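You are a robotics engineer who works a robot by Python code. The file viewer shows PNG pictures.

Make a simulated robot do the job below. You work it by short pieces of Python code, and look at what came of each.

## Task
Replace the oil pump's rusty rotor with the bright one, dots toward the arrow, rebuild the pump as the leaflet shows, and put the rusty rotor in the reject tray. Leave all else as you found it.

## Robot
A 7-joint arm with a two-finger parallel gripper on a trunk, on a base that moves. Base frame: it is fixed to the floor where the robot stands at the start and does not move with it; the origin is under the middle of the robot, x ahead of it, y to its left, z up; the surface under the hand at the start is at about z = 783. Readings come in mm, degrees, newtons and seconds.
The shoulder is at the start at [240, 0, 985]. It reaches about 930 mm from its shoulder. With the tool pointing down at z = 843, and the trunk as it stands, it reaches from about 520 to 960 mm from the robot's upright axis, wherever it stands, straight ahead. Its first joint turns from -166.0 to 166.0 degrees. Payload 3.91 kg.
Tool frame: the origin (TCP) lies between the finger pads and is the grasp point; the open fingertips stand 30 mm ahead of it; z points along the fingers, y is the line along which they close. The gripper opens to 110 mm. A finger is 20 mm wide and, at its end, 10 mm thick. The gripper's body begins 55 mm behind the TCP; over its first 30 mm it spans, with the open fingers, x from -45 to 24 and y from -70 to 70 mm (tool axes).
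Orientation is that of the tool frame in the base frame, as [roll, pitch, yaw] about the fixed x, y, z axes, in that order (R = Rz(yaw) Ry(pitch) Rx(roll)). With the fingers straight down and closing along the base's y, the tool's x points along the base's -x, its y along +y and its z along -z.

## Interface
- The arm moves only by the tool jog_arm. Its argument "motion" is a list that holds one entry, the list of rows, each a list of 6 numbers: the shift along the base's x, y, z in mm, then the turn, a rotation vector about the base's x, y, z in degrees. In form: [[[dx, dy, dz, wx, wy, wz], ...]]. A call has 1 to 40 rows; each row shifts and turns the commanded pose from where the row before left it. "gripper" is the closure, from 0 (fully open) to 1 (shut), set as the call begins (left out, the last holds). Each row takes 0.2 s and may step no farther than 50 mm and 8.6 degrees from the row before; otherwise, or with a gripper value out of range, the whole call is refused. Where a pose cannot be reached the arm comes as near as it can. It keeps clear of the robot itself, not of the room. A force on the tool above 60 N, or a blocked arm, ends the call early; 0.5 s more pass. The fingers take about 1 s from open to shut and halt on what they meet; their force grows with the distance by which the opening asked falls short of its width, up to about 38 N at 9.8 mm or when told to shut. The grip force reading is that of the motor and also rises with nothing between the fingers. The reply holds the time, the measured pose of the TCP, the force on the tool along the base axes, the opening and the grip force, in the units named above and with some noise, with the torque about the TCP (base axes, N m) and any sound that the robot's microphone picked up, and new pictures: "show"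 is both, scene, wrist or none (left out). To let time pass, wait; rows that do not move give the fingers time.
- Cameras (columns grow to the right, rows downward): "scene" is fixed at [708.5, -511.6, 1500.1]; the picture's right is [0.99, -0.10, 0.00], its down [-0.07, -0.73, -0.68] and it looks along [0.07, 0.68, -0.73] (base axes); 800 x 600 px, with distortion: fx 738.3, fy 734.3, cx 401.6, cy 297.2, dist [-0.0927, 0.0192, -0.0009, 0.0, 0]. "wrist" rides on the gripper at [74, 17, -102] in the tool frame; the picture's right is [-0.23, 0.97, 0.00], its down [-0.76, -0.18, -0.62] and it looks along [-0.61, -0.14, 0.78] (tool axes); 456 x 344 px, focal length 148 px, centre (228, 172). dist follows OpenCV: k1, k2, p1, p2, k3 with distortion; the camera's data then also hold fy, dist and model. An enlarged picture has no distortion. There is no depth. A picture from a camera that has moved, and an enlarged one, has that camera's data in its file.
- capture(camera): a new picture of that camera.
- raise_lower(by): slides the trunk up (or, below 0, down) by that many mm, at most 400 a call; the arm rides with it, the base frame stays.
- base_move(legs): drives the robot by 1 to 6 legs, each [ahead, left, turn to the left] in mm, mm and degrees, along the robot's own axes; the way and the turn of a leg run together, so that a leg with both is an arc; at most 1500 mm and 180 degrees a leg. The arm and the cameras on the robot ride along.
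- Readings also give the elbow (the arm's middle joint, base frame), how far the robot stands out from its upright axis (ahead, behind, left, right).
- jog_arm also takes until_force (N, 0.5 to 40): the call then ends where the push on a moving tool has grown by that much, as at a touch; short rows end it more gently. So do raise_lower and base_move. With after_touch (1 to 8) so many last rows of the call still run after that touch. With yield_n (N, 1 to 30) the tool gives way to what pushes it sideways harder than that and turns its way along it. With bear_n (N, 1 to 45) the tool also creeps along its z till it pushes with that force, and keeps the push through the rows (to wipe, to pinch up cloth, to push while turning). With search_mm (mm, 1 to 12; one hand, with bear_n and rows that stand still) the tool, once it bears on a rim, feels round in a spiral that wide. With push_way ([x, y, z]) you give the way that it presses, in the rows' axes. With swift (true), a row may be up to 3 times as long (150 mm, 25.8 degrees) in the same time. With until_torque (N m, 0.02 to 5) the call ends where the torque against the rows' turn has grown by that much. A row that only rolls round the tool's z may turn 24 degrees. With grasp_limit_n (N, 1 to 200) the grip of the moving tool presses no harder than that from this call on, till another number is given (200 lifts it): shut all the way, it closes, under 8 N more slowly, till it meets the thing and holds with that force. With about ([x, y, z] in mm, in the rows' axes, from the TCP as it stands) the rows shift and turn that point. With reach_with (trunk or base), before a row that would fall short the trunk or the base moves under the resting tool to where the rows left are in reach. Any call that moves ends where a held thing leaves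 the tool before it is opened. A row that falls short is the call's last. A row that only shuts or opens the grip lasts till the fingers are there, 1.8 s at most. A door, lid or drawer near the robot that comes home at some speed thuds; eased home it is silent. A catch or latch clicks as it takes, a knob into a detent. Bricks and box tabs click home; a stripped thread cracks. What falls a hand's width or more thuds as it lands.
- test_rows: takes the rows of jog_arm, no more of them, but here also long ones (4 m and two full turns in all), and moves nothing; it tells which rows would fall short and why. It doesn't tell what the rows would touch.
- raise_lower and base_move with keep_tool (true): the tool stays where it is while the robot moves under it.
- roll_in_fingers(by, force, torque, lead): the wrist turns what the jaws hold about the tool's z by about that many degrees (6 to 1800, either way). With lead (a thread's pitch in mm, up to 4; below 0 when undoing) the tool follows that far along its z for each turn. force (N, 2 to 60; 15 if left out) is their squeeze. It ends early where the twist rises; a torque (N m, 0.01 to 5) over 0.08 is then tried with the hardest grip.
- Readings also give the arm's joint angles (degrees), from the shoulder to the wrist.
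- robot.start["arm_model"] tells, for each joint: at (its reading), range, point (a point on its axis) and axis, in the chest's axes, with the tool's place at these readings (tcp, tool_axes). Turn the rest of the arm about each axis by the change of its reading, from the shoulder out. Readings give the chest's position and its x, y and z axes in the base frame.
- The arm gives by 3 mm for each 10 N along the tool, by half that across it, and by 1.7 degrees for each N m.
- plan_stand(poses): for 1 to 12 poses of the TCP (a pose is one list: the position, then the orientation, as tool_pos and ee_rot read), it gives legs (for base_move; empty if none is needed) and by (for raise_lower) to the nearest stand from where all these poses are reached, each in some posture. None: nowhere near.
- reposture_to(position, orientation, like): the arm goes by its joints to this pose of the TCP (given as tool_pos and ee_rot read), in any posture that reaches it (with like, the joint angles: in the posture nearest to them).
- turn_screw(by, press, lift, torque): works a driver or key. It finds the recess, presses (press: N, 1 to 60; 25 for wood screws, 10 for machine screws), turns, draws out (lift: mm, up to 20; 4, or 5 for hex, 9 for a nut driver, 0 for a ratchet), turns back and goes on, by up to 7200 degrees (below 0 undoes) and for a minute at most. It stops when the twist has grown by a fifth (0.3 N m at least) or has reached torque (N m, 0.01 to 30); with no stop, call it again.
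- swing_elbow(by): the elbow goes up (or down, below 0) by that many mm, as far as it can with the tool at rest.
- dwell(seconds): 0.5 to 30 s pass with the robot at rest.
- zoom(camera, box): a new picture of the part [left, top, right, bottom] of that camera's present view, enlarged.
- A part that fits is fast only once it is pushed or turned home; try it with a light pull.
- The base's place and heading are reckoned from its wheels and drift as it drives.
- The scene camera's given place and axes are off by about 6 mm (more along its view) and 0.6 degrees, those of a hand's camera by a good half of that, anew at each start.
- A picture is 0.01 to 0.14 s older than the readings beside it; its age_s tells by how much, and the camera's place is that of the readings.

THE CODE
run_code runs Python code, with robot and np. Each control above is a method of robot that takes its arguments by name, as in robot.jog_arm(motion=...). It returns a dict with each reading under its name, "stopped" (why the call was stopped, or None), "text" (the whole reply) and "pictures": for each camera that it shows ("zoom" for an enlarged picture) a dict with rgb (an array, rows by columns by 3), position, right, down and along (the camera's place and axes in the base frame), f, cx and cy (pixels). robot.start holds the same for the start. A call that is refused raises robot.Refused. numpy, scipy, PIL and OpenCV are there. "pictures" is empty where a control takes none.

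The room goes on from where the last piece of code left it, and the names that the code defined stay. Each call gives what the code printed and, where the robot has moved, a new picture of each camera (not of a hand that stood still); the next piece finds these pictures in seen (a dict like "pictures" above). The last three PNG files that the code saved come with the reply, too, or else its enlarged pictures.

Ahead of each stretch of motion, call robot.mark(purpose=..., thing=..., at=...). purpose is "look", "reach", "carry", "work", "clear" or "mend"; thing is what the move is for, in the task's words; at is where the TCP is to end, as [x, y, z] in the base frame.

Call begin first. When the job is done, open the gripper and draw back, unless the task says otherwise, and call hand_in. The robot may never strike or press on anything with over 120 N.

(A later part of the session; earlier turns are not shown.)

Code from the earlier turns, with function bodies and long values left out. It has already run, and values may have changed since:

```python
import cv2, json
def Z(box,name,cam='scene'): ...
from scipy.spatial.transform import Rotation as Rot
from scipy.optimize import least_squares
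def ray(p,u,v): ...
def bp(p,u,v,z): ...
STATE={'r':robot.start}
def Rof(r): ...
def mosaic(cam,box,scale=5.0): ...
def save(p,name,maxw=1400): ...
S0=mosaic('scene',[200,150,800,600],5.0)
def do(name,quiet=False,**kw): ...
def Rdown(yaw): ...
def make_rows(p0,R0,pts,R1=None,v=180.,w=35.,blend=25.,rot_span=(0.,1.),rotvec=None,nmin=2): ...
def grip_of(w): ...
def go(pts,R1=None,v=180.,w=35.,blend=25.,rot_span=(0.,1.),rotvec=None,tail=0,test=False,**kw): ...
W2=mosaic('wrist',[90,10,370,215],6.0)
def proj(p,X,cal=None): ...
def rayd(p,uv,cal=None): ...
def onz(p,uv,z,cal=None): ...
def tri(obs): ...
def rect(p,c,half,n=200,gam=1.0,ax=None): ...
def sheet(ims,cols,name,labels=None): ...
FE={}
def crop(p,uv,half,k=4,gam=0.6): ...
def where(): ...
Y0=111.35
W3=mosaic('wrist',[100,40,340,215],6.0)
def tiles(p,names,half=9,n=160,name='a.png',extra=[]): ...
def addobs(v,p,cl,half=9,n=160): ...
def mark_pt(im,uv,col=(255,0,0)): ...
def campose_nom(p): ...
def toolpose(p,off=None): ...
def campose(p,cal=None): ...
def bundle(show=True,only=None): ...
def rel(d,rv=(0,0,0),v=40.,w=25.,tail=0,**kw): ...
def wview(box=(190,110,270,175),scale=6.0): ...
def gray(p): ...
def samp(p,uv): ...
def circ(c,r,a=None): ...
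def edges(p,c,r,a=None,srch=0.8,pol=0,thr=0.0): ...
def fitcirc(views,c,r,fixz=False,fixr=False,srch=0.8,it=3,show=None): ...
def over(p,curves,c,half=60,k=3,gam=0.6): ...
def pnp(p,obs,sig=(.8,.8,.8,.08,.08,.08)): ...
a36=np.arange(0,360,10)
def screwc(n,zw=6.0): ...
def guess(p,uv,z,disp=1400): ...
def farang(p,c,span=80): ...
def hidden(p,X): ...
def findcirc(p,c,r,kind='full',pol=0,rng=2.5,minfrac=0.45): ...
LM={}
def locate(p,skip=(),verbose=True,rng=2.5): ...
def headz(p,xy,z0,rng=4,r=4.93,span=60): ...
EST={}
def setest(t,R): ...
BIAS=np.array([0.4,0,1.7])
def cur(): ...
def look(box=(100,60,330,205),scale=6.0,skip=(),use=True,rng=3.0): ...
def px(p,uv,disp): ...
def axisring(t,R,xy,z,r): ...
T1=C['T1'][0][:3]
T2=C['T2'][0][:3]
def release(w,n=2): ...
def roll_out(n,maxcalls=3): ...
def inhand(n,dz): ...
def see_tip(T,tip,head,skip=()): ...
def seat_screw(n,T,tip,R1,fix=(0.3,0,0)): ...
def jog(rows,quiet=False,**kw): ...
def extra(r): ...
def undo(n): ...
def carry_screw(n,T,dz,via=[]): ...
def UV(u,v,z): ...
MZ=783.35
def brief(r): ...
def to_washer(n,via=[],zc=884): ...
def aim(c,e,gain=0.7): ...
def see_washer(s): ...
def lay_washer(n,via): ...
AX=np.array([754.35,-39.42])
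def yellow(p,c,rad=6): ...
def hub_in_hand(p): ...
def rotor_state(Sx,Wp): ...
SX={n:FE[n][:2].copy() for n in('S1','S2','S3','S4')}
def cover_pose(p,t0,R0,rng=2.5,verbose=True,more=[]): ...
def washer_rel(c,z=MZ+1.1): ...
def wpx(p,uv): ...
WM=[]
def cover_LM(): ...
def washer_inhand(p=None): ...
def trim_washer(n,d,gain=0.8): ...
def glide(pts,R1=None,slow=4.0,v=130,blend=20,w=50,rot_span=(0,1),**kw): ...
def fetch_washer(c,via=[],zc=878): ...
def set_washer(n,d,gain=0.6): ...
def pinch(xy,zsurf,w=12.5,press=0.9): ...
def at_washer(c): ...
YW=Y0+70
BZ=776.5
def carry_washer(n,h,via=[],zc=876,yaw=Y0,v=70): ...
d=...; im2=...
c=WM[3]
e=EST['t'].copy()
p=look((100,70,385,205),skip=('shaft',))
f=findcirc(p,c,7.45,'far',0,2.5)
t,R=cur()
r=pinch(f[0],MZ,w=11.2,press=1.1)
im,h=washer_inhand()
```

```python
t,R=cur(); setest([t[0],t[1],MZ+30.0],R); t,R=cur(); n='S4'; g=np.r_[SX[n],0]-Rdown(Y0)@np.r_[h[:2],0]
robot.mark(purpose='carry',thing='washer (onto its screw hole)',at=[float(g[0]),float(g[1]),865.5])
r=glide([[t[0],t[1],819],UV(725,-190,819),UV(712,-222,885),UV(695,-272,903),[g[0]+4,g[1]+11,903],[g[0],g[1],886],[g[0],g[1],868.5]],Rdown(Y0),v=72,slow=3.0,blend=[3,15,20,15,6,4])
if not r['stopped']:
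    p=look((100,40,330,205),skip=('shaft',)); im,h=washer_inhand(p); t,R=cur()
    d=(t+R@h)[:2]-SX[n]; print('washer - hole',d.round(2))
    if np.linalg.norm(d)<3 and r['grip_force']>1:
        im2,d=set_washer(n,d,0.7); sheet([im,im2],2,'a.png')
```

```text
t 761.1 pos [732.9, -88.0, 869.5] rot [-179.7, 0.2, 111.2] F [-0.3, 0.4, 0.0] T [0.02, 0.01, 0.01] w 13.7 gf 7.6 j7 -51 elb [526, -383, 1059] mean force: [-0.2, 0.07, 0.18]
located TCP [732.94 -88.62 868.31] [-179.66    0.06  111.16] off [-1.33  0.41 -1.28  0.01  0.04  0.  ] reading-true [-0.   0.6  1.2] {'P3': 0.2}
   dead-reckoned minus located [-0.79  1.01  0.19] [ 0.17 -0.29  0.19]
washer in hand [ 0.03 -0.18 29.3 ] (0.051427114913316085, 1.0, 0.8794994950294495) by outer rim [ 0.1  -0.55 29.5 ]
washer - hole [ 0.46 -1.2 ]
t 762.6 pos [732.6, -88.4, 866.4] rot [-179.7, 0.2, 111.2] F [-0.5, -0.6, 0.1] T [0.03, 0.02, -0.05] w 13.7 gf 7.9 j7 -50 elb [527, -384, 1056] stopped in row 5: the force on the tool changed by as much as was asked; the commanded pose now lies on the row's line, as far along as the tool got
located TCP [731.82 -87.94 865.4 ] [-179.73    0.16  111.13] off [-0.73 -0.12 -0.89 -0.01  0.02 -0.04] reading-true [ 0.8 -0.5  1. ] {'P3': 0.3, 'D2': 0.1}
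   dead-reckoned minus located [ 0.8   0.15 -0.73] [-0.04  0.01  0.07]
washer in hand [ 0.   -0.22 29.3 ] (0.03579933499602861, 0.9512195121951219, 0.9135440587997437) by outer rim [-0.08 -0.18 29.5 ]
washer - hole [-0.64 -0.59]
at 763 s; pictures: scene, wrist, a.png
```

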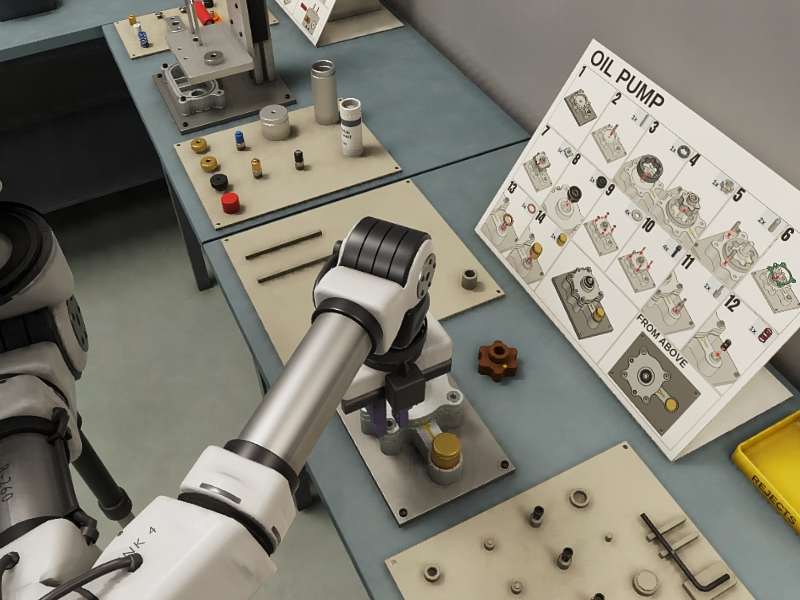

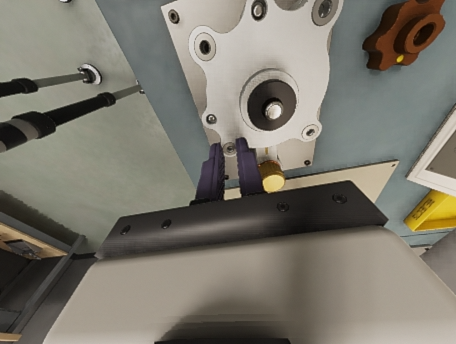

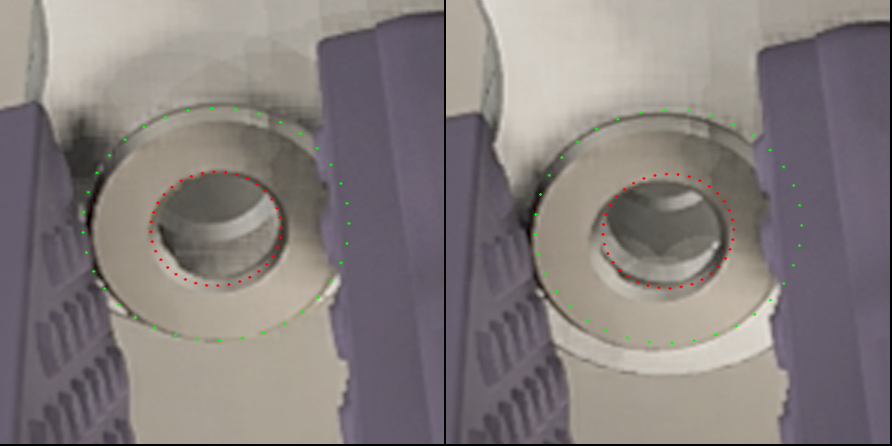

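```python
im,d=trim_washer('S4',d,0.55)
def to_holder(T,via):
    robot.mark(purpose='reach',thing='cover screw (in its holder)',at=[float(T[0]),float(T[1]),837.5])
    glide(via+[[T[0],T[1],890],[T[0],T[1],849]],Rdown(Y0),v=150,blend=20,rot_span=(0.1,0.85),gripper=grip_of(20))
    e=EST['t'].copy(); p=look((100,20,340,205),skip=('shaft',))
    f=findcirc(p,np.r_[T[:2],811.7],4.93,'far',1,3.0); print('head seen',f[0].round(2),f[1:],'holder',T.round(2))
    return p,f[0],e
if np.linalg.norm(d)<0.65:
    t,R=cur(); robot.mark(purpose='clear',thing='washer on the cover',at=[float(t[0]),float(t[1]),880.0]); release(20,1)
    p,c,e=to_holder(T1,[[t[0],t[1],905]])
    Sx=mosaic('scene',[335,325,475,480],6.0)
    for n in SX:
        f=findcirc(Sx,np.r_[SX[n],835.55],7.5,'far',1,2.0); print(n,None if f is None else ((f[0][:2]-SX[n]).round(2),f[1:]))
    sheet([im,over(p,[circ(c,4.93,a36)],c,74,3)],2,'a.png'); save(Sx,'b.png',700)
else: sheet([im],1,'a.png')
```

```text
located TCP [732.95 -86.85 865.64] [-179.64    0.17  111.13] off [-0.57 -0.67 -1.08 -0.01  0.03 -0.04] reading-true [-0.2 -0.6  2.8] {'P3': 0.4, 'D2': 0.1}
   dead-reckoned minus located [-0.78 -0.76 -0.24] [ 0.04 -0.08  0.  ]
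washer in hand [ 0.02 -0.21 29.3 ] (0.051965717817558765, 0.975609756097561, 0.9005546569824219) by outer rim [-0.09 -0.19 29.5 ]
washer - hole [0.46 0.5 ]
at 763 s; pictures: scene, wrist, a.png
```

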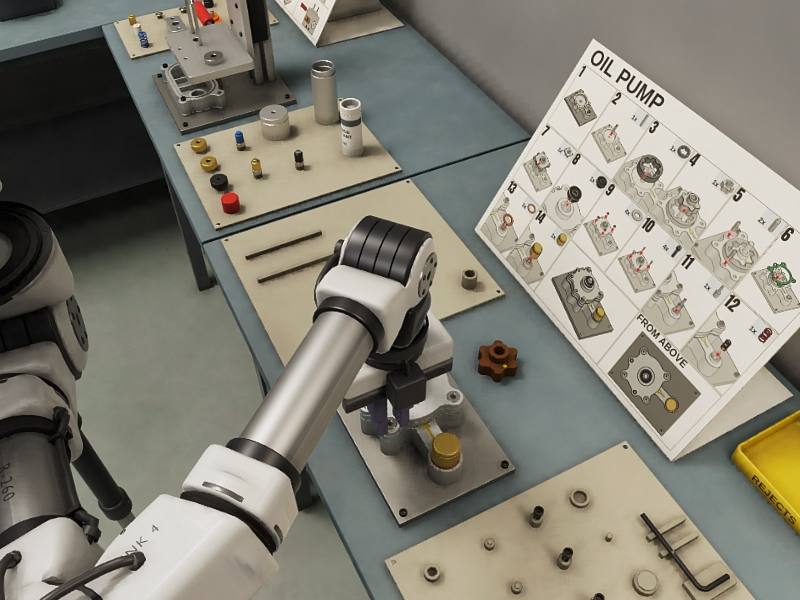

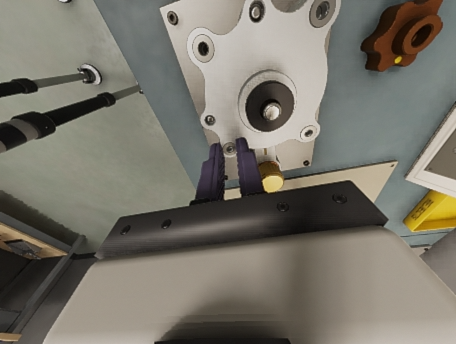

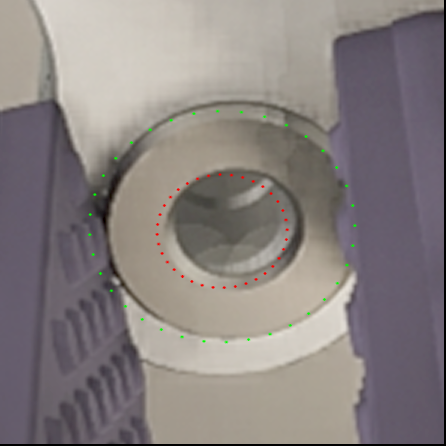

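```python
t,R=cur(); robot.mark(purpose='clear',thing='washer on the cover',at=[float(t[0]),float(t[1]),880.0]); release(20,1)
p,c,e=to_holder(T1,[[t[0],t[1],910]])
Sx=mosaic('scene',[335,325,475,480],6.0)
WOFF={}
for n in SX:
    f=findcirc(Sx,np.r_[SX[n],835.55],7.5,'far',1,2.0); print(n,None if f is None else ((f[0][:2]-SX[n]).round(2),f[1:])); WOFF[n]=f[0][:2]-SX[n]
sheet([over(p,[circ(c,4.93,a36)],c,74,3)],2,'a.png'); save(Sx,'b.png',700)
```

```text
t 767.1 pos [872.0, -189.9, 849.5] rot [179.8, -0.2, 111.7] F [-0.6, 0.3, -0.2] T [0.01, 0.01, -0.03] w 19.6 gf 0.0 j7 -76 elb [562, -376, 1030] mean force: [0.24, -0.02, -0.15]
located TCP [ 872.49 -190.08  848.95] [179.79  -0.39 111.73] off [-0.41 -0.38  0.41 -0.   -0.02 -0.04] reading-true [-0.5  0.2  0.6] {'P3': 0.2, 'dow': 0.3, 'dow2': 0.3, 'ring': 0.4}
   dead-reckoned minus located [-0.48  0.69  0.05] [-0.44  0.05 -0.38]
head seen [ 871.66 -190.14  811.7 ] (0.02969966207925534, 1.0, 0.9740633964538574) holder [ 872.01 -189.39  795.75]
S1 (array([0.66, 0.44]), (0.028565110630771606, 1.0, 0.6613172292709351))
S2 (array([-0.04,  0.51]), (0.010945115897579072, 0.975609756097561, 0.562812089920044))
S3 (array([0.26, 0.05]), (0.029539907654005937, 0.975609756097561, 0.6235694289207458))
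S4 (array([0.72, 0.62]), (0.012619089356226354, 1.0, 0.7303943634033203))
at 767 s; pictures: scene, wrist, a.png, b.png
```

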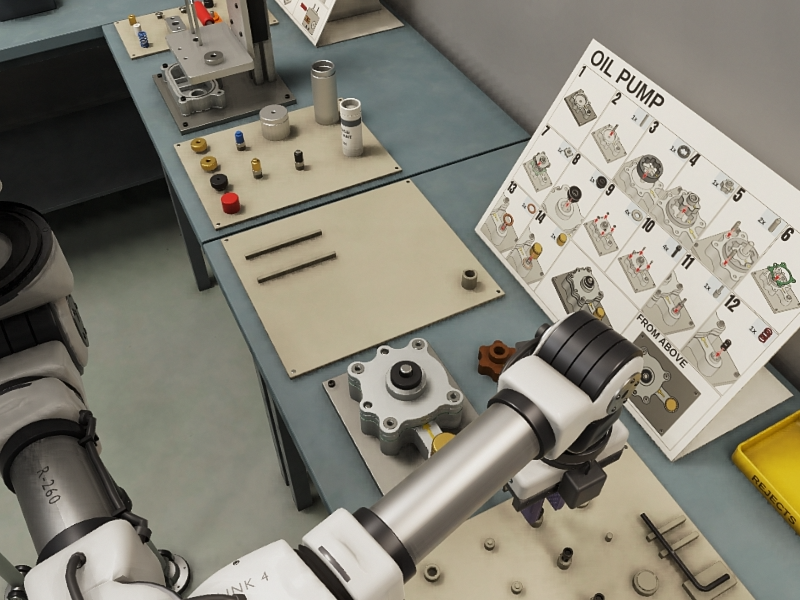

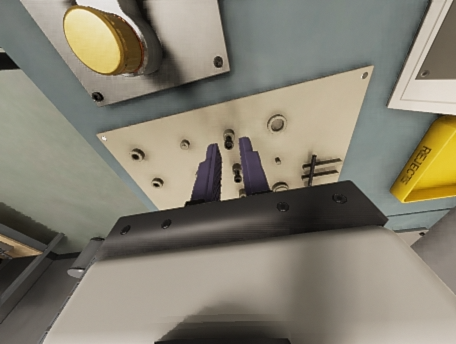

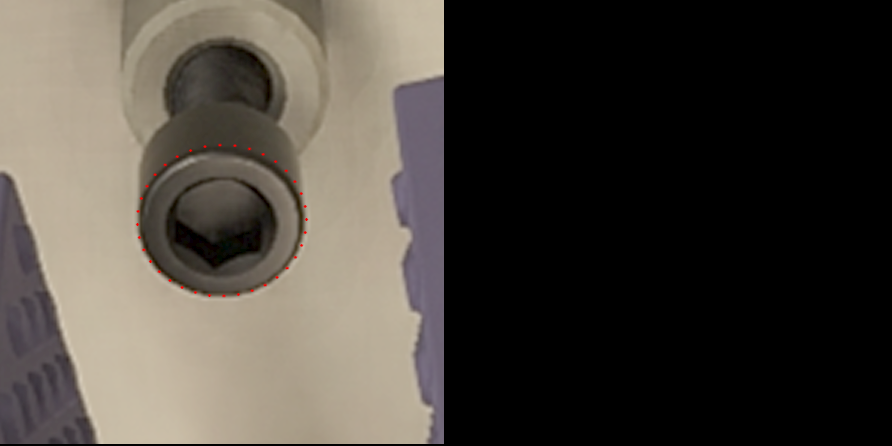

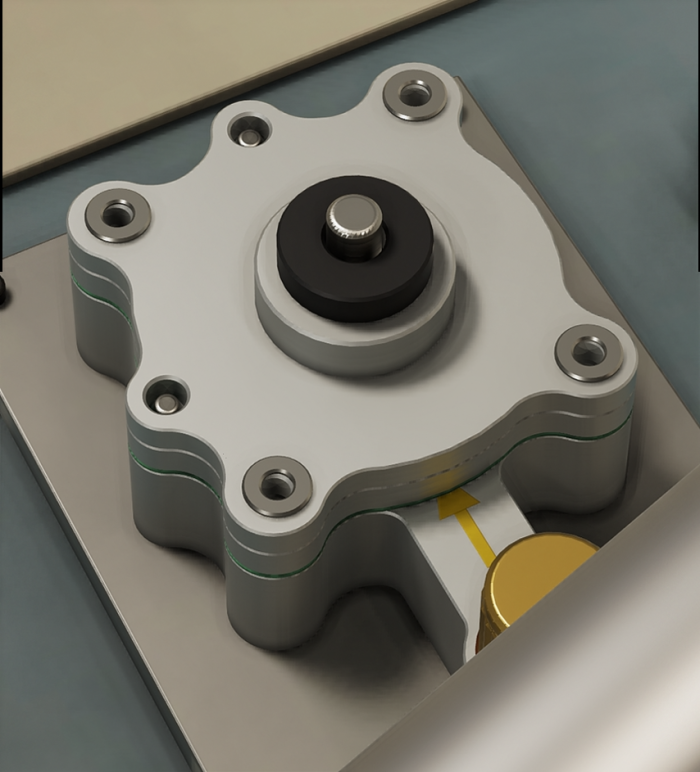

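```python
def screw_inhand(p,dz):
    t,R=toolpose(p); c=t+R@np.array([0,0,dz+0.4]); f=findcirc(p,c,4.93,'far',1,2.0,0.25); head=R.T@(f[0]-t) if f else np.array([0,0,dz])
    c=t+R@np.array([head[0],0,dz+25.6]); g=findcirc(p,c,2.9,list(farang(p,c,85)+180),1,2.0,0.3); tip=R.T@(g[0]-t); tip[2]=dz+26.3
    print('head',head.round(2),'tip',tip.round(2),None if f is None else f[1:],g[1:]); head[2]=dz
    return head,tip,[circ(f[0] if f else c,4.93,a36),circ(g[0],2.9,a36)]
def take_screw(T,c,e,n,via=[]):
    t,R=cur(); setest(0.3*e+0.7*t,R); g=0.5*(c+T)
    go([[g[0],g[1],843],[g[0],g[1],837.5]],v=25,blend=3,quiet=True)
    r=jog([[0]*6]*2,gripper=1.0); t,R=cur()
    s=SX[n]+0.4*WOFF[n]
    robot.mark(purpose='carry',thing='cover screw (into its hole)',at=[float(s[0]),float(s[1]),871.5])
    jog([[0,0,2,0,0,0],[0,0,4,0,0,0],[0,0,7,0,0,0]],quiet=True); t,R=cur()
    r=glide([[t[0],t[1],925]]+via+[[s[0],s[1],925],[s[0],s[1],892.5]],Rdown(Y0),v=130,blend=20)
    if r['stopped']: return None
    return hover_screw(n)
def hover_screw(n,dz=25.4):
    e=EST['t'].copy(); p=look((100,40,330,205),skip=('shaft',)); t,R=cur()
    head,tip,cv=screw_inhand(p,dz); d=(t+R@tip)-np.r_[SX[n],836.0]; lean=np.degrees(np.arctan2((R@(tip-head))[:2],26.3))
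    print('tip - hole',d.round(2),'lean',lean.round(1),'washer off',WOFF[n].round(2))
    sheet([over(p,cv+[circ(np.r_[SX[n]+WOFF[n],836.0],3.65,a36)],t-[0,0,45],90,3)],1,'a.png')
    return d,lean,head,tip
out=take_screw(T1,c,e,'S2')
```

```text
t 769.2 pos [871.1, -189.0, 838.0] rot [179.8, -0.2, 111.7] F [0.4, 0.2, -0.2] T [0.0, -0.01, -0.02] w 8.6 gf 38.2 j7 -75 elb [559, -375, 1021] mean force: [-0.1, 0.01, -0.03]
t 774.3 pos [774.3, 14.8, 893.5] rot [179.7, 0.1, 111.4] F [-0.8, 0.2, -1.2] T [0.03, -0.03, -0.03] w 8.6 gf 38.1 j7 -40 elb [626, -316, 1088] mean force: [-0.21, 0.24, 0.01]
located TCP [773.93  15.42 892.74] [179.8    0.09 111.32] off [-1.08 -0.54 -1.08 -0.03 -0.03 -0.01] reading-true [ 0.4 -0.6  0.8] {'P1': 0.8, 'P2': 0.3, 'LA': 0.5, 'D1': 0.5}
   dead-reckoned minus located [ 0.3  -0.47 -0.24] [0.02 0.22 0.03]
head [-0.43  0.01 25.8 ] tip [ 0.36  0.02 51.7 ] (0.026872294019283594, 1.0, 1.1037219762802124) (0.02782034633609065, 0.9393939393939394, 0.7769300937652588)
tip - hole [-0.23  0.99  5.04] lean [-0.4  1.6] washer off [-0.04  0.51]
at 774 s; pictures: scene, wrist, a.png
```

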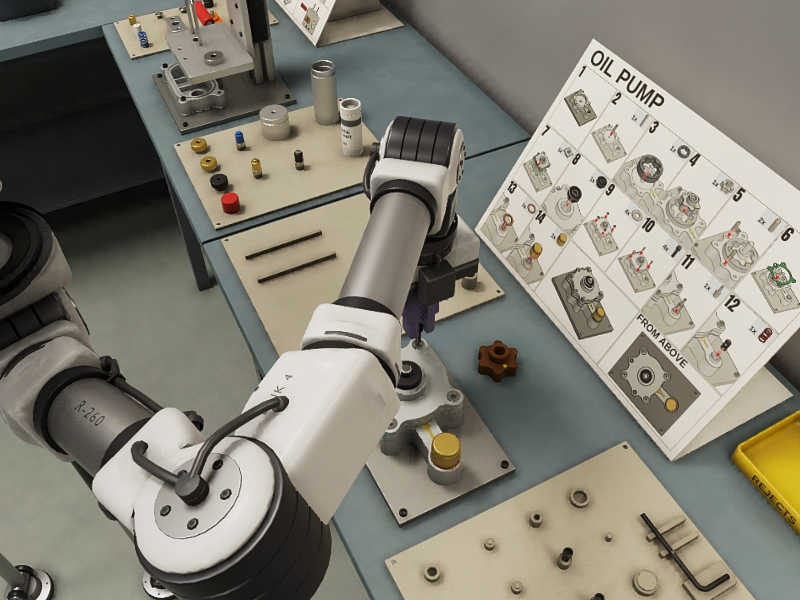

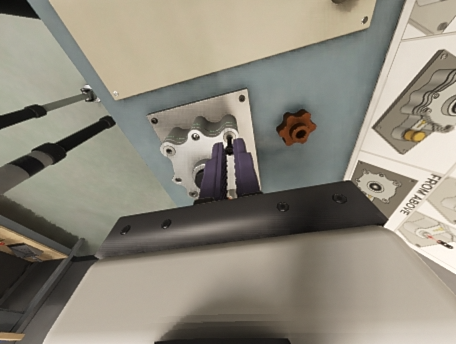

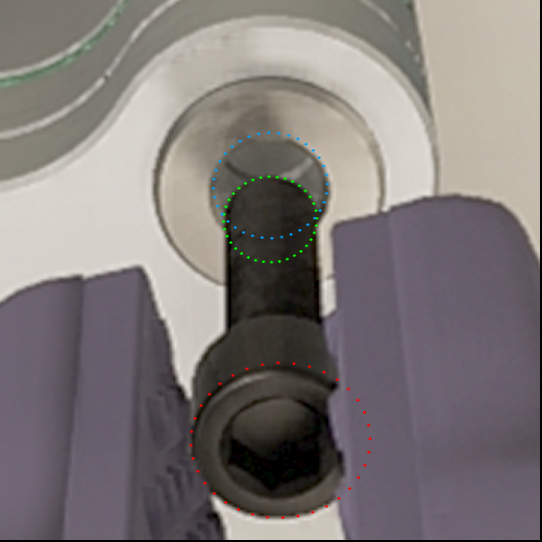

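```python
Sx=mosaic('scene',[380,300,470,368],6.0); p=look((100,40,330,205),skip=('shaft',)); t,R=cur()
c=t+R@np.array([0,0,51.5])
x,med,k=fitcirc([(p,list(farang(p,c,85)+180),1),(Sx,list(farang(Sx,c,85)+180),1)],c,2.9,fixr=True,srch=1.2,it=5); print(x,med,k,'in hand',R.T@(x[:3]-t),'to hole',x[:2]-SX['S2'])
sheet([over(Sx,[circ(x[:3],2.9,a36)],x[:3],70,3),over(p,[circ(x[:3],2.9,a36)],x[:3],70,3)],2,'a.png')
```

```text
located TCP [773.93  15.42 892.75] [179.8    0.1  111.32] off [-1.08 -0.54 -1.07 -0.03 -0.03 -0.01] reading-true [ 0.4 -0.6  0.8] {'P1': 0.8, 'P2': 0.3, 'LA': 0.5, 'D1': 0.5}
   dead-reckoned minus located [-0. -0. -0.] [ 0.  0. -0.]
[774.173  14.955 840.039   2.9  ] 0.030390657132176813 81 in hand [-0.432 -0.128 52.709] to hole [-0.077  0.205]
at 774 s; pictures: a.png
```

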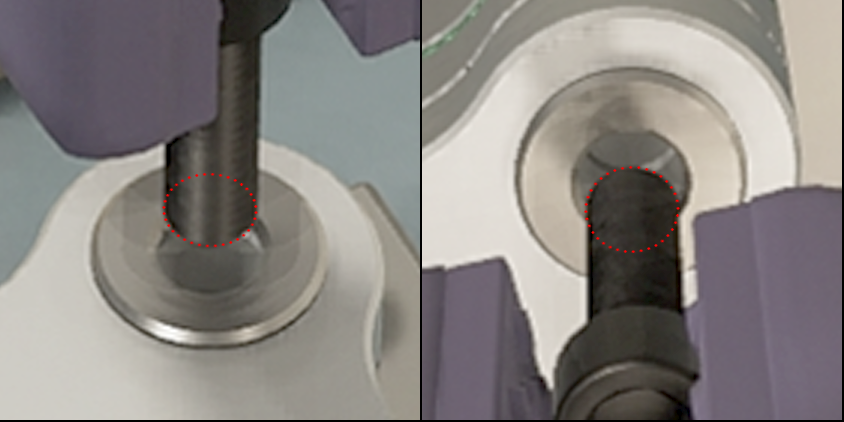

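```python
def screw_inhand(p,dz):
    t,R=toolpose(p); c=t+R@np.array([0,0,dz+0.4]); f=findcirc(p,c,4.93,'far',1,2.0,0.25); head=R.T@(f[0]-t) if f else np.array([0,0,dz])
    c=t+R@np.array([head[0],0,dz+27.3]); g=findcirc(p,c,2.9,list(farang(p,c,85)+180),1,2.0,0.3); tip=R.T@(g[0]-t); tip[2]=dz+27.3
    print('head',head.round(2),'tip',tip.round(2)); head[2]=dz
    return head,tip,[circ(f[0] if f else c,4.93,a36),circ(g[0],2.9,a36)]
def drop_in(n,d):
    e=np.r_[-np.asarray(d)[:2],0]; t,R=cur()
    r=rel([e+[0,0,-2],e+[0,0,868.0-t[2]]],v=12,until_force=5)
    print('stopped at est z',EST['t'][2].round(1)); return r
def screw_state(n,name='a.png'):
    p=look((100,50,330,205),skip=('shaft',)); t,R=cur(); z=headz(p,SX[n],t[2]-25.4,5); print('head top',z,'TCP-head',round(t[2]-z[0],2),'TCP-axis',(t[:2]-SX[n]).round(2))
    cv=[circ(np.r_[SX[n],z[0]],4.6,a36),circ(np.r_[SX[n],835.9],7.45,a36)]
    sheet([over(p,cv,np.r_[SX[n],841],80,3)],1,name); return z[0]
r=drop_in('S2',[0,0]); z=screw_state('S2')
```

```text
t 777.5 pos [774.4, 14.0, 872.7] rot [179.7, 0.1, 111.4] F [-0.2, -0.4, -0.6] T [-0.02, -0.02, 0.03] w 8.5 gf 38.1 j7 -40 elb [628, -314, 1081] stopped in row 13: the force on the tool changed by as much as was asked; the commanded pose now lies on the row's line, as far along as the tool got
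stopped at est z 871.0
located TCP [773.92  15.26 871.11] [179.72   0.17 111.29] off [ 0.98 -0.31 -1.1  -0.03  0.01  0.05] reading-true [ 0.5 -1.3  1.6] {'P1': 1.0, 'P2': 0.2, 'LA': 0.3, 'D1': 0.7}
   dead-reckoned minus located [ 0.01  0.16 -0.07] [0.07 0.01 0.11]
head top (np.float64(845.61), np.float32(1.11)) TCP-head 25.5 TCP-axis [-0.33  0.51]
at 777 s; pictures: scene, wrist, a.png
```

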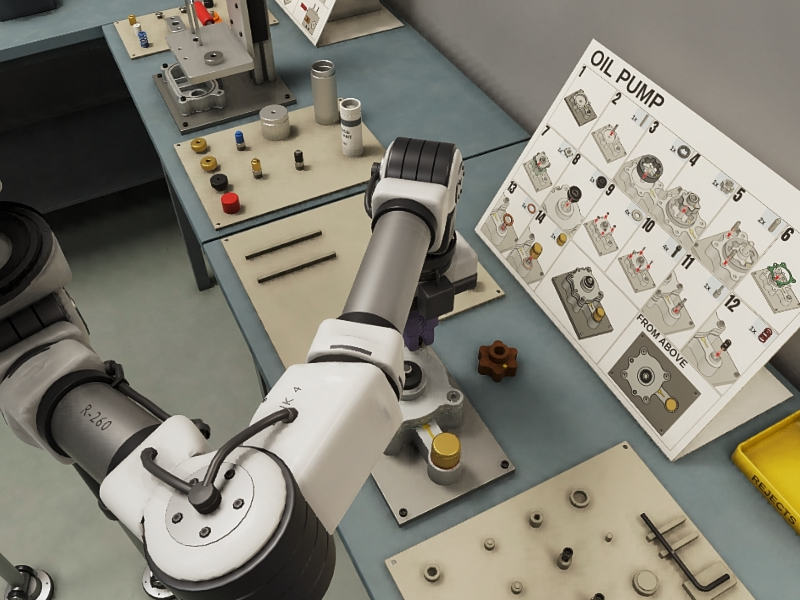

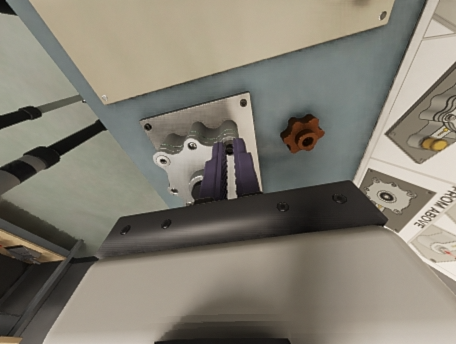

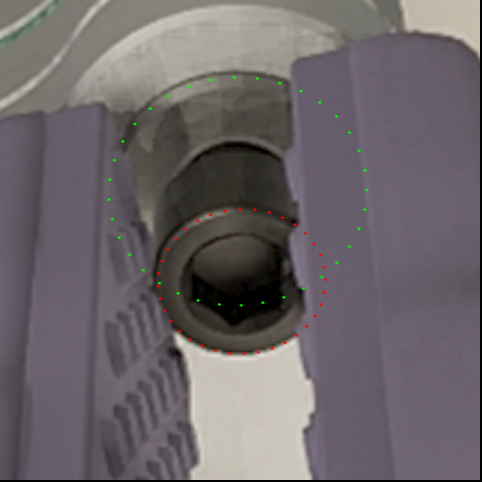

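```python
robot.mark(purpose='work',thing='cover screw (screw in)',at=[774.25,14.75,867.2])
def roll(by,**kw):
    r=do('roll_in_fingers',quiet=True,by=by,lead=1.0,**kw); print(brief(r),extra(r)); setest(np.array(r['tool_pos'])-BIAS,Rof(r)); return r
r=roll(720,force=20,torque=0.5); z=screw_state('S2')
```

```text
t 813.7 pos [774.1, 14.8, 870.0] rot [179.8, -0.6, -69.0] F [0.0, 1.0, -0.2] T [0.0, -0.03, 0.0] w 16.6 gf 0.0 j7 134 elb [599, -279, 1182] mean force: [0.11, 0.01, -0.07] / fingers rolled: 720.0 / strokes: 5
located TCP [774.35  14.79 867.81] [179.72  -0.77 -69.07] off [-0.15  1.17 -1.42  0.09 -0.05  0.  ] reading-true [-0.3  0.   2.2] {'P1': 14.0, 'LA': 0.8, 'LB': 0.9, 'D1': 1.5, 'D2': 1.6}
   dead-reckoned minus located [-0.65  0.01  0.49] [ 0.19 -0.01  0.07]
head top (np.float64(843.51), np.float32(1.09)) TCP-head 24.3 TCP-axis [0.1  0.04]
at 814 s; pictures: scene, wrist, a.png
```

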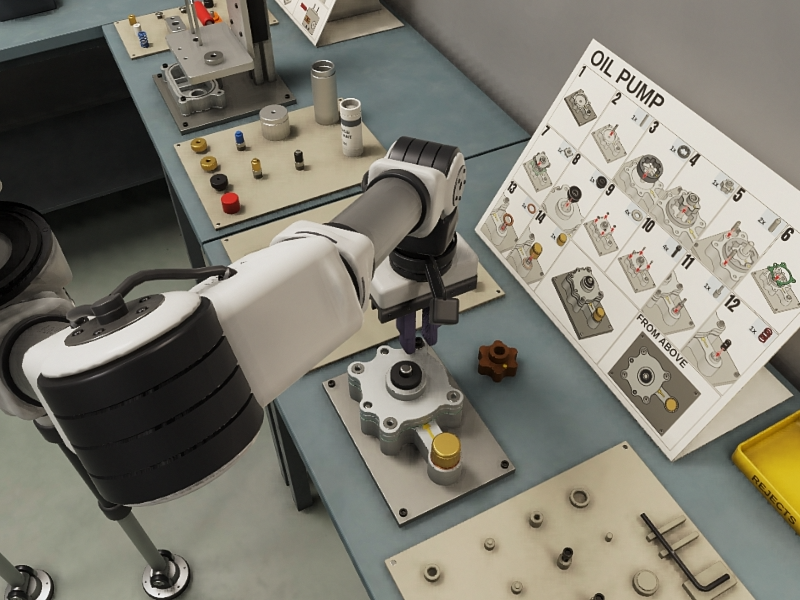

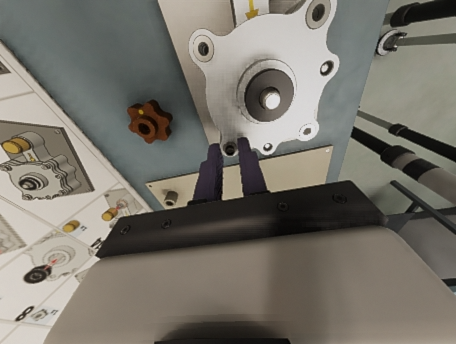

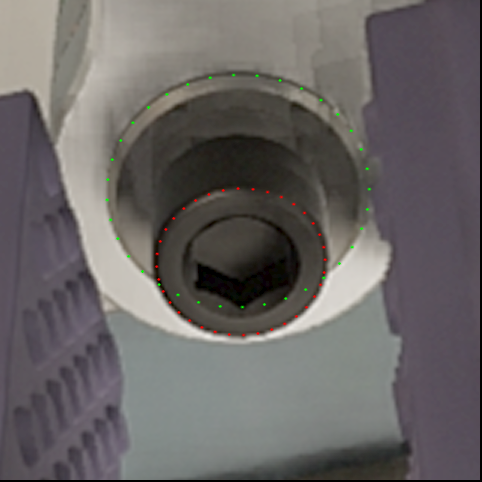

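```python
rel([0,0,2.4],v=10,quiet=True)
r=roll(1080,force=20,torque=0.5); z=screw_state('S2')
```

```text
t 867.0 pos [775.0, 14.9, 871.5] rot [179.3, -0.3, -48.1] F [0.5, 0.4, 0.1] T [-0.01, 0.03, -0.02] w 16.5 gf 0.0 j7 114 elb [607, -289, 1161] mean force: [0.11, 0.13, -0.03] / fingers rolled: 690.0 / strokes: 6 / stopped: it turns too hard, or the strokes slip, at about 0.11 N m
located TCP [774.    13.58 871.15] [179.32  -0.42 -48.12] off [ 0.21  0.6   0.69  0.02 -0.02  0.01] reading-true [1.  1.3 0.4] {'LB': 0.1}
   dead-reckoned minus located [ 0.6   1.32 -1.35] [0.08 0.09 0.02]
head top (np.float64(840.75), np.float32(0.49)) TCP-head 30.4 TCP-axis [-0.25 -1.17]
at 867 s; pictures: scene, wrist, a.png
```

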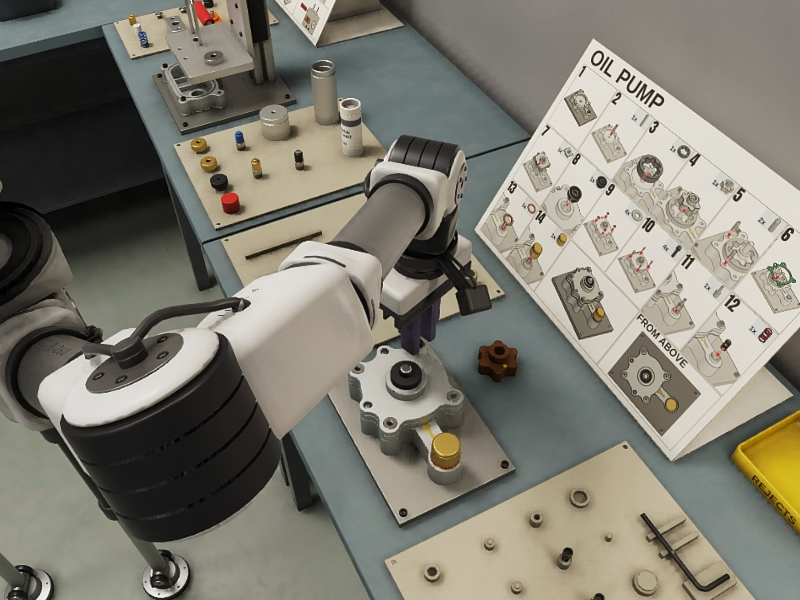

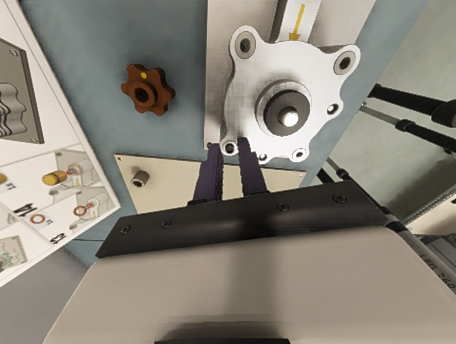

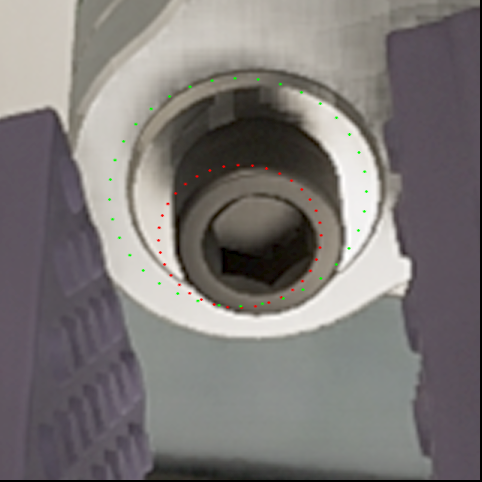

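```python
def locate(p,skip=(),verbose=True,rng=2.5):
    t0,R0=toolpose(p,np.zeros(6)); rd=np.array(p['read']['tool_pos'])-BIAS
    base=np.r_[0.5*(rd-(t0-np.array([0.3,0.2,0.8])))-np.array([0.3,0.2,0.8]),0,0,0]
    p['off']=base.copy()
    for it,rg in enumerate((rng,0.9)):
        obs=[];nm=[]
        for n,(c,r,kind,pol) in LM.items():
            if n in skip: continue
            f=findcirc(p,c,r,kind,pol,rg)
            if f is None or f[1]>(0.12 if it==0 else 0.14) or f[2]<0.6: continue
            obs.append((c,proj(p,f[0]))); nm.append(n)
        if not obs: print('no landmarks'); return toolpose(p)
        X=np.array([o[0] for o in obs]); uv=np.array([o[1] for o in obs])
        def res(x):
            p['off']=x; return np.r_[(proj(p,X)-uv).ravel()/0.7,(x-base)/np.array([.7,.7,.7,.08,.08,.08])]
        s=least_squares(res,p['off'].copy(),loss='soft_l1',f_scale=1.5); p['off']=s.x; e=s.fun[:-6]*0.7
    t,R=toolpose(p)
    if verbose: print('located',t.round(2),Rot.from_matrix(R).as_euler('xyz',degrees=True).round(2),'read-true',(np.array(p['read']['tool_pos'])-t).round(1),dict(zip(nm,np.abs(e.reshape(-1,2)).max(1).round(1).tolist())))
    return t,R
LM['seal']=(np.r_[AX,856.2],16.98,'far',1); LM.pop('shaft')
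p=look((100,30,375,205),rng=3.5); t,R=cur(); print(headz(p,SX['S2'],842,3))
Sx=mosaic('scene',[380,300,470,368],6.0)
cv=[circ(np.r_[SX['S2'],841.85],4.6,a36),circ(np.r_[SX['S2'],835.9],7.45,a36)]
sheet([over(p,cv,np.r_[SX['S2'],841],80,3),over(Sx,cv,np.r_[SX['S2'],841],80,3)],2,'a.png')
```

```text
located [774.32  14.84 869.71] [179.39  -0.43 -48.16] read-true [0.7 0.1 1.8] {'LB': 0.2, 'D2': 0.5, 'seal': 0.5}
   dead-reckoned minus located [-0.32 -1.26  1.44] [-0.04  0.06  0.04]
(np.float64(841.55), np.float32(0.97))
at 867 s; pictures: a.png
```

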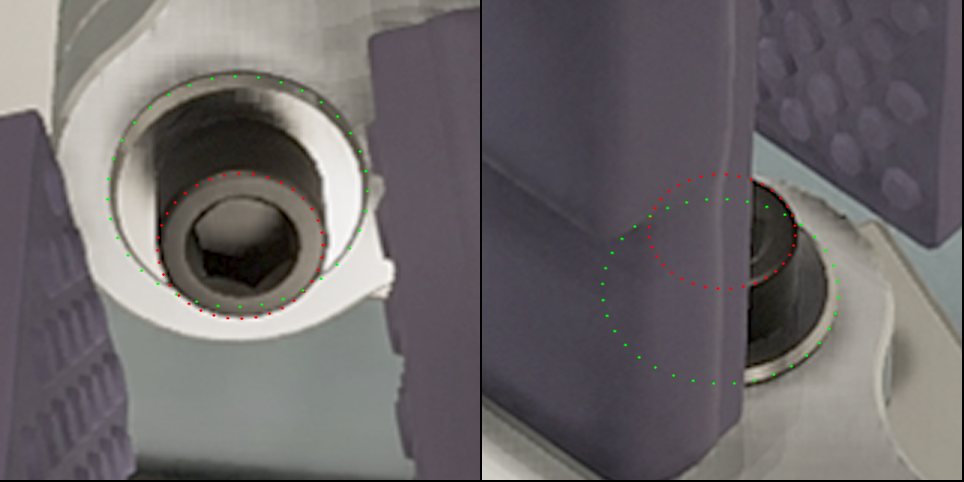

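```python
def hexangle(p,n,z=841.7):
    c=np.r_[SX[n],z]; f=findcirc(p,c-[0,0,0.4],4.93,'far',1,1.0,0.25)
    if f: c[:2]=f[0][:2]
    best=[]; fa=farang(p,c,0)[0]
    for a0 in np.arange(0,60,1.):
        a=fa+np.arange(-75,76,2.); r=2.6/np.cos(np.radians((a-a0)%60-30)); e=circ([0,0,0],1,a)
        best.append(((samp(p,proj(p,c+e*(r+.25)[:,None]))-samp(p,proj(p,c+e*(r-.25)[:,None]))).mean(-1)).mean())
    return int(np.argmax(best))
print('hex now',hexangle(p,'S2'),'at the start',hexangle(W3,'S2'),hexangle(W2,'S2'))
p0=p
rel([0,0,-2.3],v=10,quiet=True); jog([[0]*6]*2,gripper=1.0)
r=jog([[0,0,0,0,0,-2.5]]*12+[[0]*6]*3,until_torque=0.35)
p=look((100,30,375,205)); print('hex now',hexangle(p,'S2'),headz(p,SX['S2'],842,3))
sheet([rect(q,np.r_[SX['S2'],841.7],8,240,0.5) for q in (W3,p0,p)],3,'a.png')
```

```text
hex now 13 at the start 20 17
t 868.8 pos [774.1, 15.4, 868.5] rot [179.2, -0.2, -48.1] F [-0.4, 0.6, 0.3] T [-0.01, 0.0, 0.0] w 8.0 gf 38.0 j7 116 elb [610, -297, 1142] mean force: [-0.23, -0.19, 0.09]
t 871.9 pos [774.1, 15.5, 868.5] rot [179.3, -0.5, -77.9] F [0.5, 0.3, 0.0] T [0.0, -0.01, 0.08] w 8.7 gf 38.0 j7 148 elb [622, -308, 1110] mean force: [0.23, 0.22, 0.25]
located [774.38  14.75 867.64] [179.36  -0.46 -77.98] read-true [-0.3  0.7  0.9] {'LB': 0.4, 'D1': 1.0, 'D2': 0.8, 'seal': 0.2}
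   dead-reckoned minus located [-0.06  0.09 -0.23] [ 0.03 -0.02 -0.19]
hex now 56 (np.float64(841.35), np.float32(1.2))
at 872 s; pictures: scene, wrist, a.png
```

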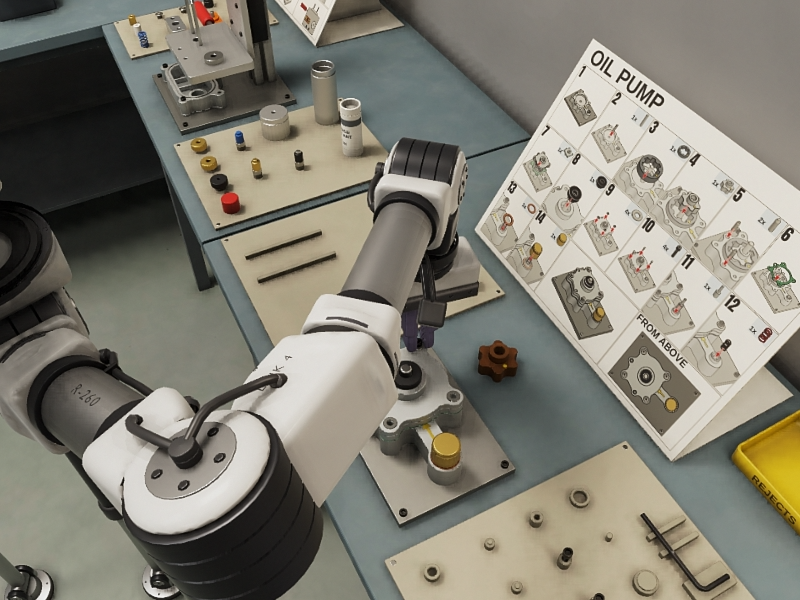

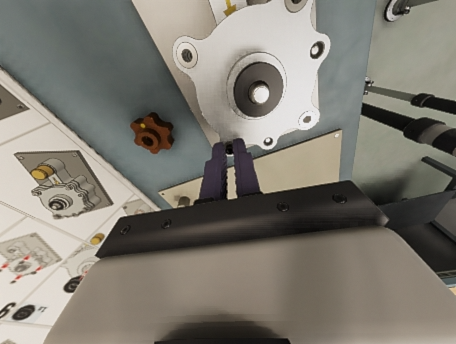

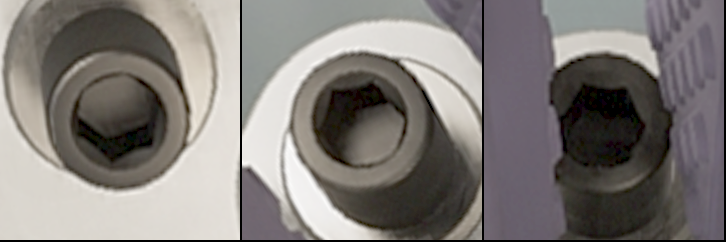

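```python
def rotvec_to(R0,R1):
    """turn about z in the way that keeps the last joint in range, plus the small tilt"""
    y0=Rot.from_matrix(R0).as_euler('xyz',degrees=True)[2]; y1=Rot.from_matrix(R1).as_euler('xyz',degrees=True)[2]
    d=(y1-y0+180)%360-180; j=STATE['r']['joint angles'][6]
    d=min((d,d+360,d-360),key=lambda x:abs(j-x))
    tilt=Rot.from_matrix(R1@(Rot.from_rotvec([0,0,d],degrees=True).as_matrix()@R0).T).as_rotvec(degrees=True)
    return d,tilt
def glide(pts,R1=None,slow=4.0,v=130,blend=20,w=50,rot_span=(0,1),**kw):
    p0,R0=cur(); pts=[np.array(p,float) for p in pts]; last=pts[-1].copy(); pts[-1]=last+[0,0,slow]
    d,tilt=rotvec_to(R0,R1 if R1 is not None else R0)
    rows=make_rows(p0,R0,pts,None,v,w,blend,rot_span,rotvec=[0,0,d])
    k=np.nonzero(np.abs(rows[:,5])>1e-9)[0]; k=k[-1] if len(k) else 0
    rows=np.r_[rows,[[0,0,-slow*0.6,0,0,0],[0,0,-slow*0.4,0,0,0],[0]*6,[0]*6]]
    rows[min(k+1,len(rows)-4),3:]+=tilt
    for i in range(0,len(rows),40):
        r=jog(rows[i:i+40],**kw)
        if r['stopped']: break
    return r
def hover_screw(n,dz):
    p=look((100,40,330,205)); t,R=cur()
    head,tip,cv=screw_inhand(p,dz); d=(t+R@tip)-np.r_[SX[n],836.0]; lean=np.degrees(np.arctan2((R@(tip-head))[:2],27.3))
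    print('tip - hole',d.round(2),'lean',lean.round(1),'washer off',WOFF[n].round(2))
    sheet([over(p,cv+[circ(np.r_[SX[n]+WOFF[n],836.0],3.65,a36)],t-[0,0,45],90,3)],1,'a.png')
    return d,lean,head,tip
def take_screw(T,c,e,n,via=[],dz=26.0):
    t,R=cur(); setest(0.3*e+0.7*t,R); g=0.5*(c+T)
    go([[g[0],g[1],843],[g[0],g[1],812.1+dz]],v=25,blend=3,quiet=True)
    r=jog([[0]*6]*2,gripper=1.0); t,R=cur()
    s=SX[n]+0.4*WOFF[n]
    robot.mark(purpose='carry',thing='cover screw (into its hole)',at=[float(s[0]),float(s[1]),871.5])
    jog([[0,0,2,0,0,0],[0,0,4,0,0,0],[0,0,7,0,0,0]],quiet=True); t,R=cur()
    r=glide([[t[0],t[1],928]]+via+[[s[0],s[1],928],[s[0],s[1],893.5]],Rdown(Y0),v=130,blend=20)
    if r['stopped']: return None
    return hover_screw(n,dz)
def leave_screw(T):
    t,R=cur(); robot.mark(purpose='clear',thing='cover screw (tight)',at=[float(t[0]),float(t[1]),900.0]); release(20,1)
    jog([[0,0,3,0,0,0],[0,0,7,0,0,0]],quiet=True); t,R=cur()
    robot.mark(purpose='reach',thing='cover screw (in its holder)',at=[float(T[0]),float(T[1]),838.0])
    glide([[t[0],t[1],915],[T[0],T[1],905],[T[0],T[1],849]],Rdown(Y0),v=150,w=42,blend=20,rot_span=(0.03,0.9))
    e=EST['t'].copy(); p=look((100,20,340,205))
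    f=findcirc(p,np.r_[T[:2],811.7],4.93,'far',1,3.0); print('head seen',f[0].round(2),f[1:],'holder',T.round(2))
    return p,f[0],e
def scene_heads(names,name='b.png'):
    Sx=mosaic('scene',[335,325,475,480],6.0); ims=[]
    for n in names:
        print(n,'head z now',headz(Sx,SX[n],842,3),'at first',headz(S0,SX[n],842,3),'hex now',hexangle(Sx,n),'at first',hexangle(S0,n))
        ims+=[rect(q,np.r_[SX[n],841.7]-[0,2,0],11,220,0.55) for q in (S0,Sx)]
    sheet(ims,4,name); return Sx
p,c,e=leave_screw(T2); Sx=scene_heads(['S2'])
```

```text
t 880.9 pos [891.4, -235.8, 849.7] rot [179.9, 0.2, 111.5] F [0.3, -1.2, -0.9] T [0.01, 0.03, -0.01] w 19.8 gf 0.1 j7 -83 elb [561, -376, 1010] mean force: [-0.19, 0.06, -0.03]
located [ 891.37 -236.72  848.78] [179.85   0.04 111.37] read-true [0.  0.9 0.9] {'dow': 0.1, 'dow2': 0.2, 'ring': 0.1}
   dead-reckoned minus located [-1.11  0.56  0.22] [-0.02  0.15 -0.02]
head seen [ 890.28 -236.27  811.7 ] (0.03496102125625278, 1.0, 1.0021440982818604) holder [ 890.26 -236.16  795.75]
S2 head z now (np.float64(841.95), np.float32(1.09)) at first (np.float64(841.9), np.float32(1.01)) hex now 54 at first 20
at 881 s; pictures: scene, wrist, b.png
```

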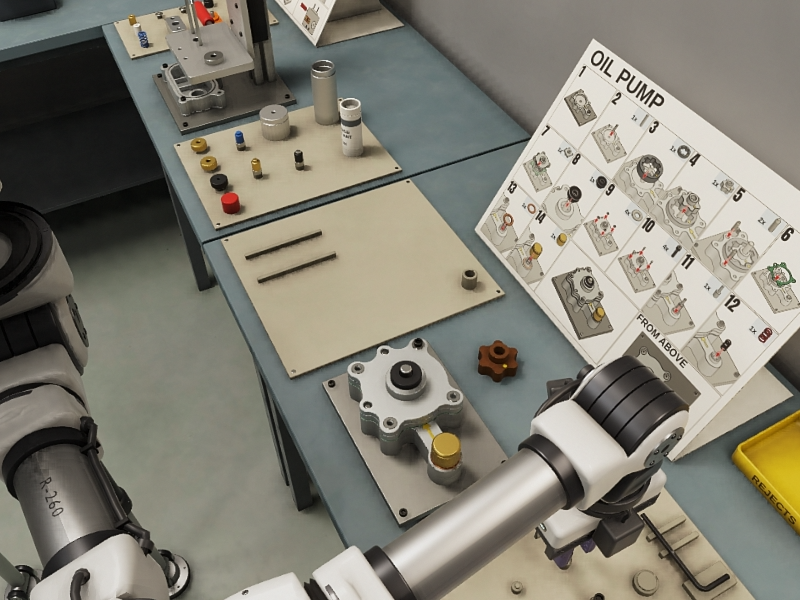

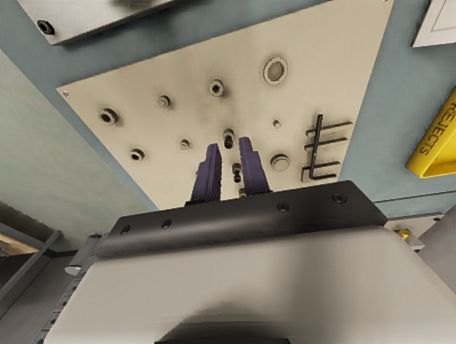

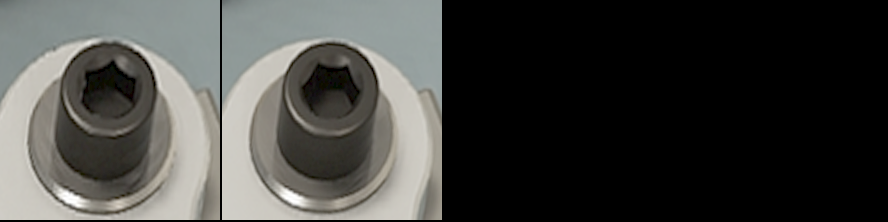

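```python
def fine_shift(A,B,c,half=6.0,n=160):
    a=np.log(cv2.cvtColor(rect(A,c,half,n),cv2.COLOR_RGB2GRAY).astype(np.float32)+12); b=np.log(cv2.cvtColor(rect(B,c,half,n),cv2.COLOR_RGB2GRAY).astype(np.float32)+12)
    g=(np.arange(n)-(n-1)/2)*2*half/n; rr=np.hypot(g[None],g[:,None]); m=((rr>3.7)&(rr<5.6)).astype(np.uint8)
    Wm_=np.eye(2,3,dtype=np.float32); cc,Wm_=cv2.findTransformECC(a,b,Wm_,cv2.MOTION_TRANSLATION,(3,200,1e-6),m,3)
    return np.array([Wm_[0,2],-Wm_[1,2]])*2*half/n
def head_rise(Sx,n):
    c=np.r_[SX[n],841.7]; d=fine_shift(S0,Sx,c); o,_=campose(S0); v=c-o; k=v[:2]/-v[2]
    return round(float(d@k/(k@k)),3),d.round(3)
print('S2',head_rise(Sx,'S2'),'check on a fixed screw',fine_shift(S0,Sx,FE['P1'],6.0).round(3))
out=take_screw(T2,c,e,'S4',via=[[790,-140,940]])
```

```text
S2 (0.012, array([-0.001,  0.01 ], dtype=float32)) check on a fixed screw [ 0.252 -2.054]
t 882.8 pos [890.5, -236.3, 839.6] rot [179.8, 0.2, 111.5] F [0.3, 0.0, -0.6] T [-0.01, 0.0, -0.01] w 8.3 gf 38.0 j7 -83 elb [561, -378, 1007] mean force: [0.03, -0.1, -0.09]
t 887.8 pos [732.2, -86.1, 895.3] rot [179.8, 0.2, 111.5] F [0.1, 0.5, 0.2] T [0.01, -0.01, 0.01] w 8.3 gf 37.4 j7 -51 elb [524, -381, 1073] mean force: [0.29, -0.36, -0.14]
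located [731.49 -86.83 893.06] [179.86   0.13 111.41] read-true [0.7 0.7 2.2] {'P3': 0.2, 'D2': 0.4, 'seal': 0.5}
   dead-reckoned minus located [ 0.95 -0.47  0.44] [ 0.07  0.18 -0.06]
head [ 0.  0. 26.] tip [ 1.07 -0.18 53.3 ]
tip - hole [-1.06  1.58  3.76] lean [-1.   1.9] washer off [0.72 0.62]
at 888 s; pictures: scene, wrist, a.png
```

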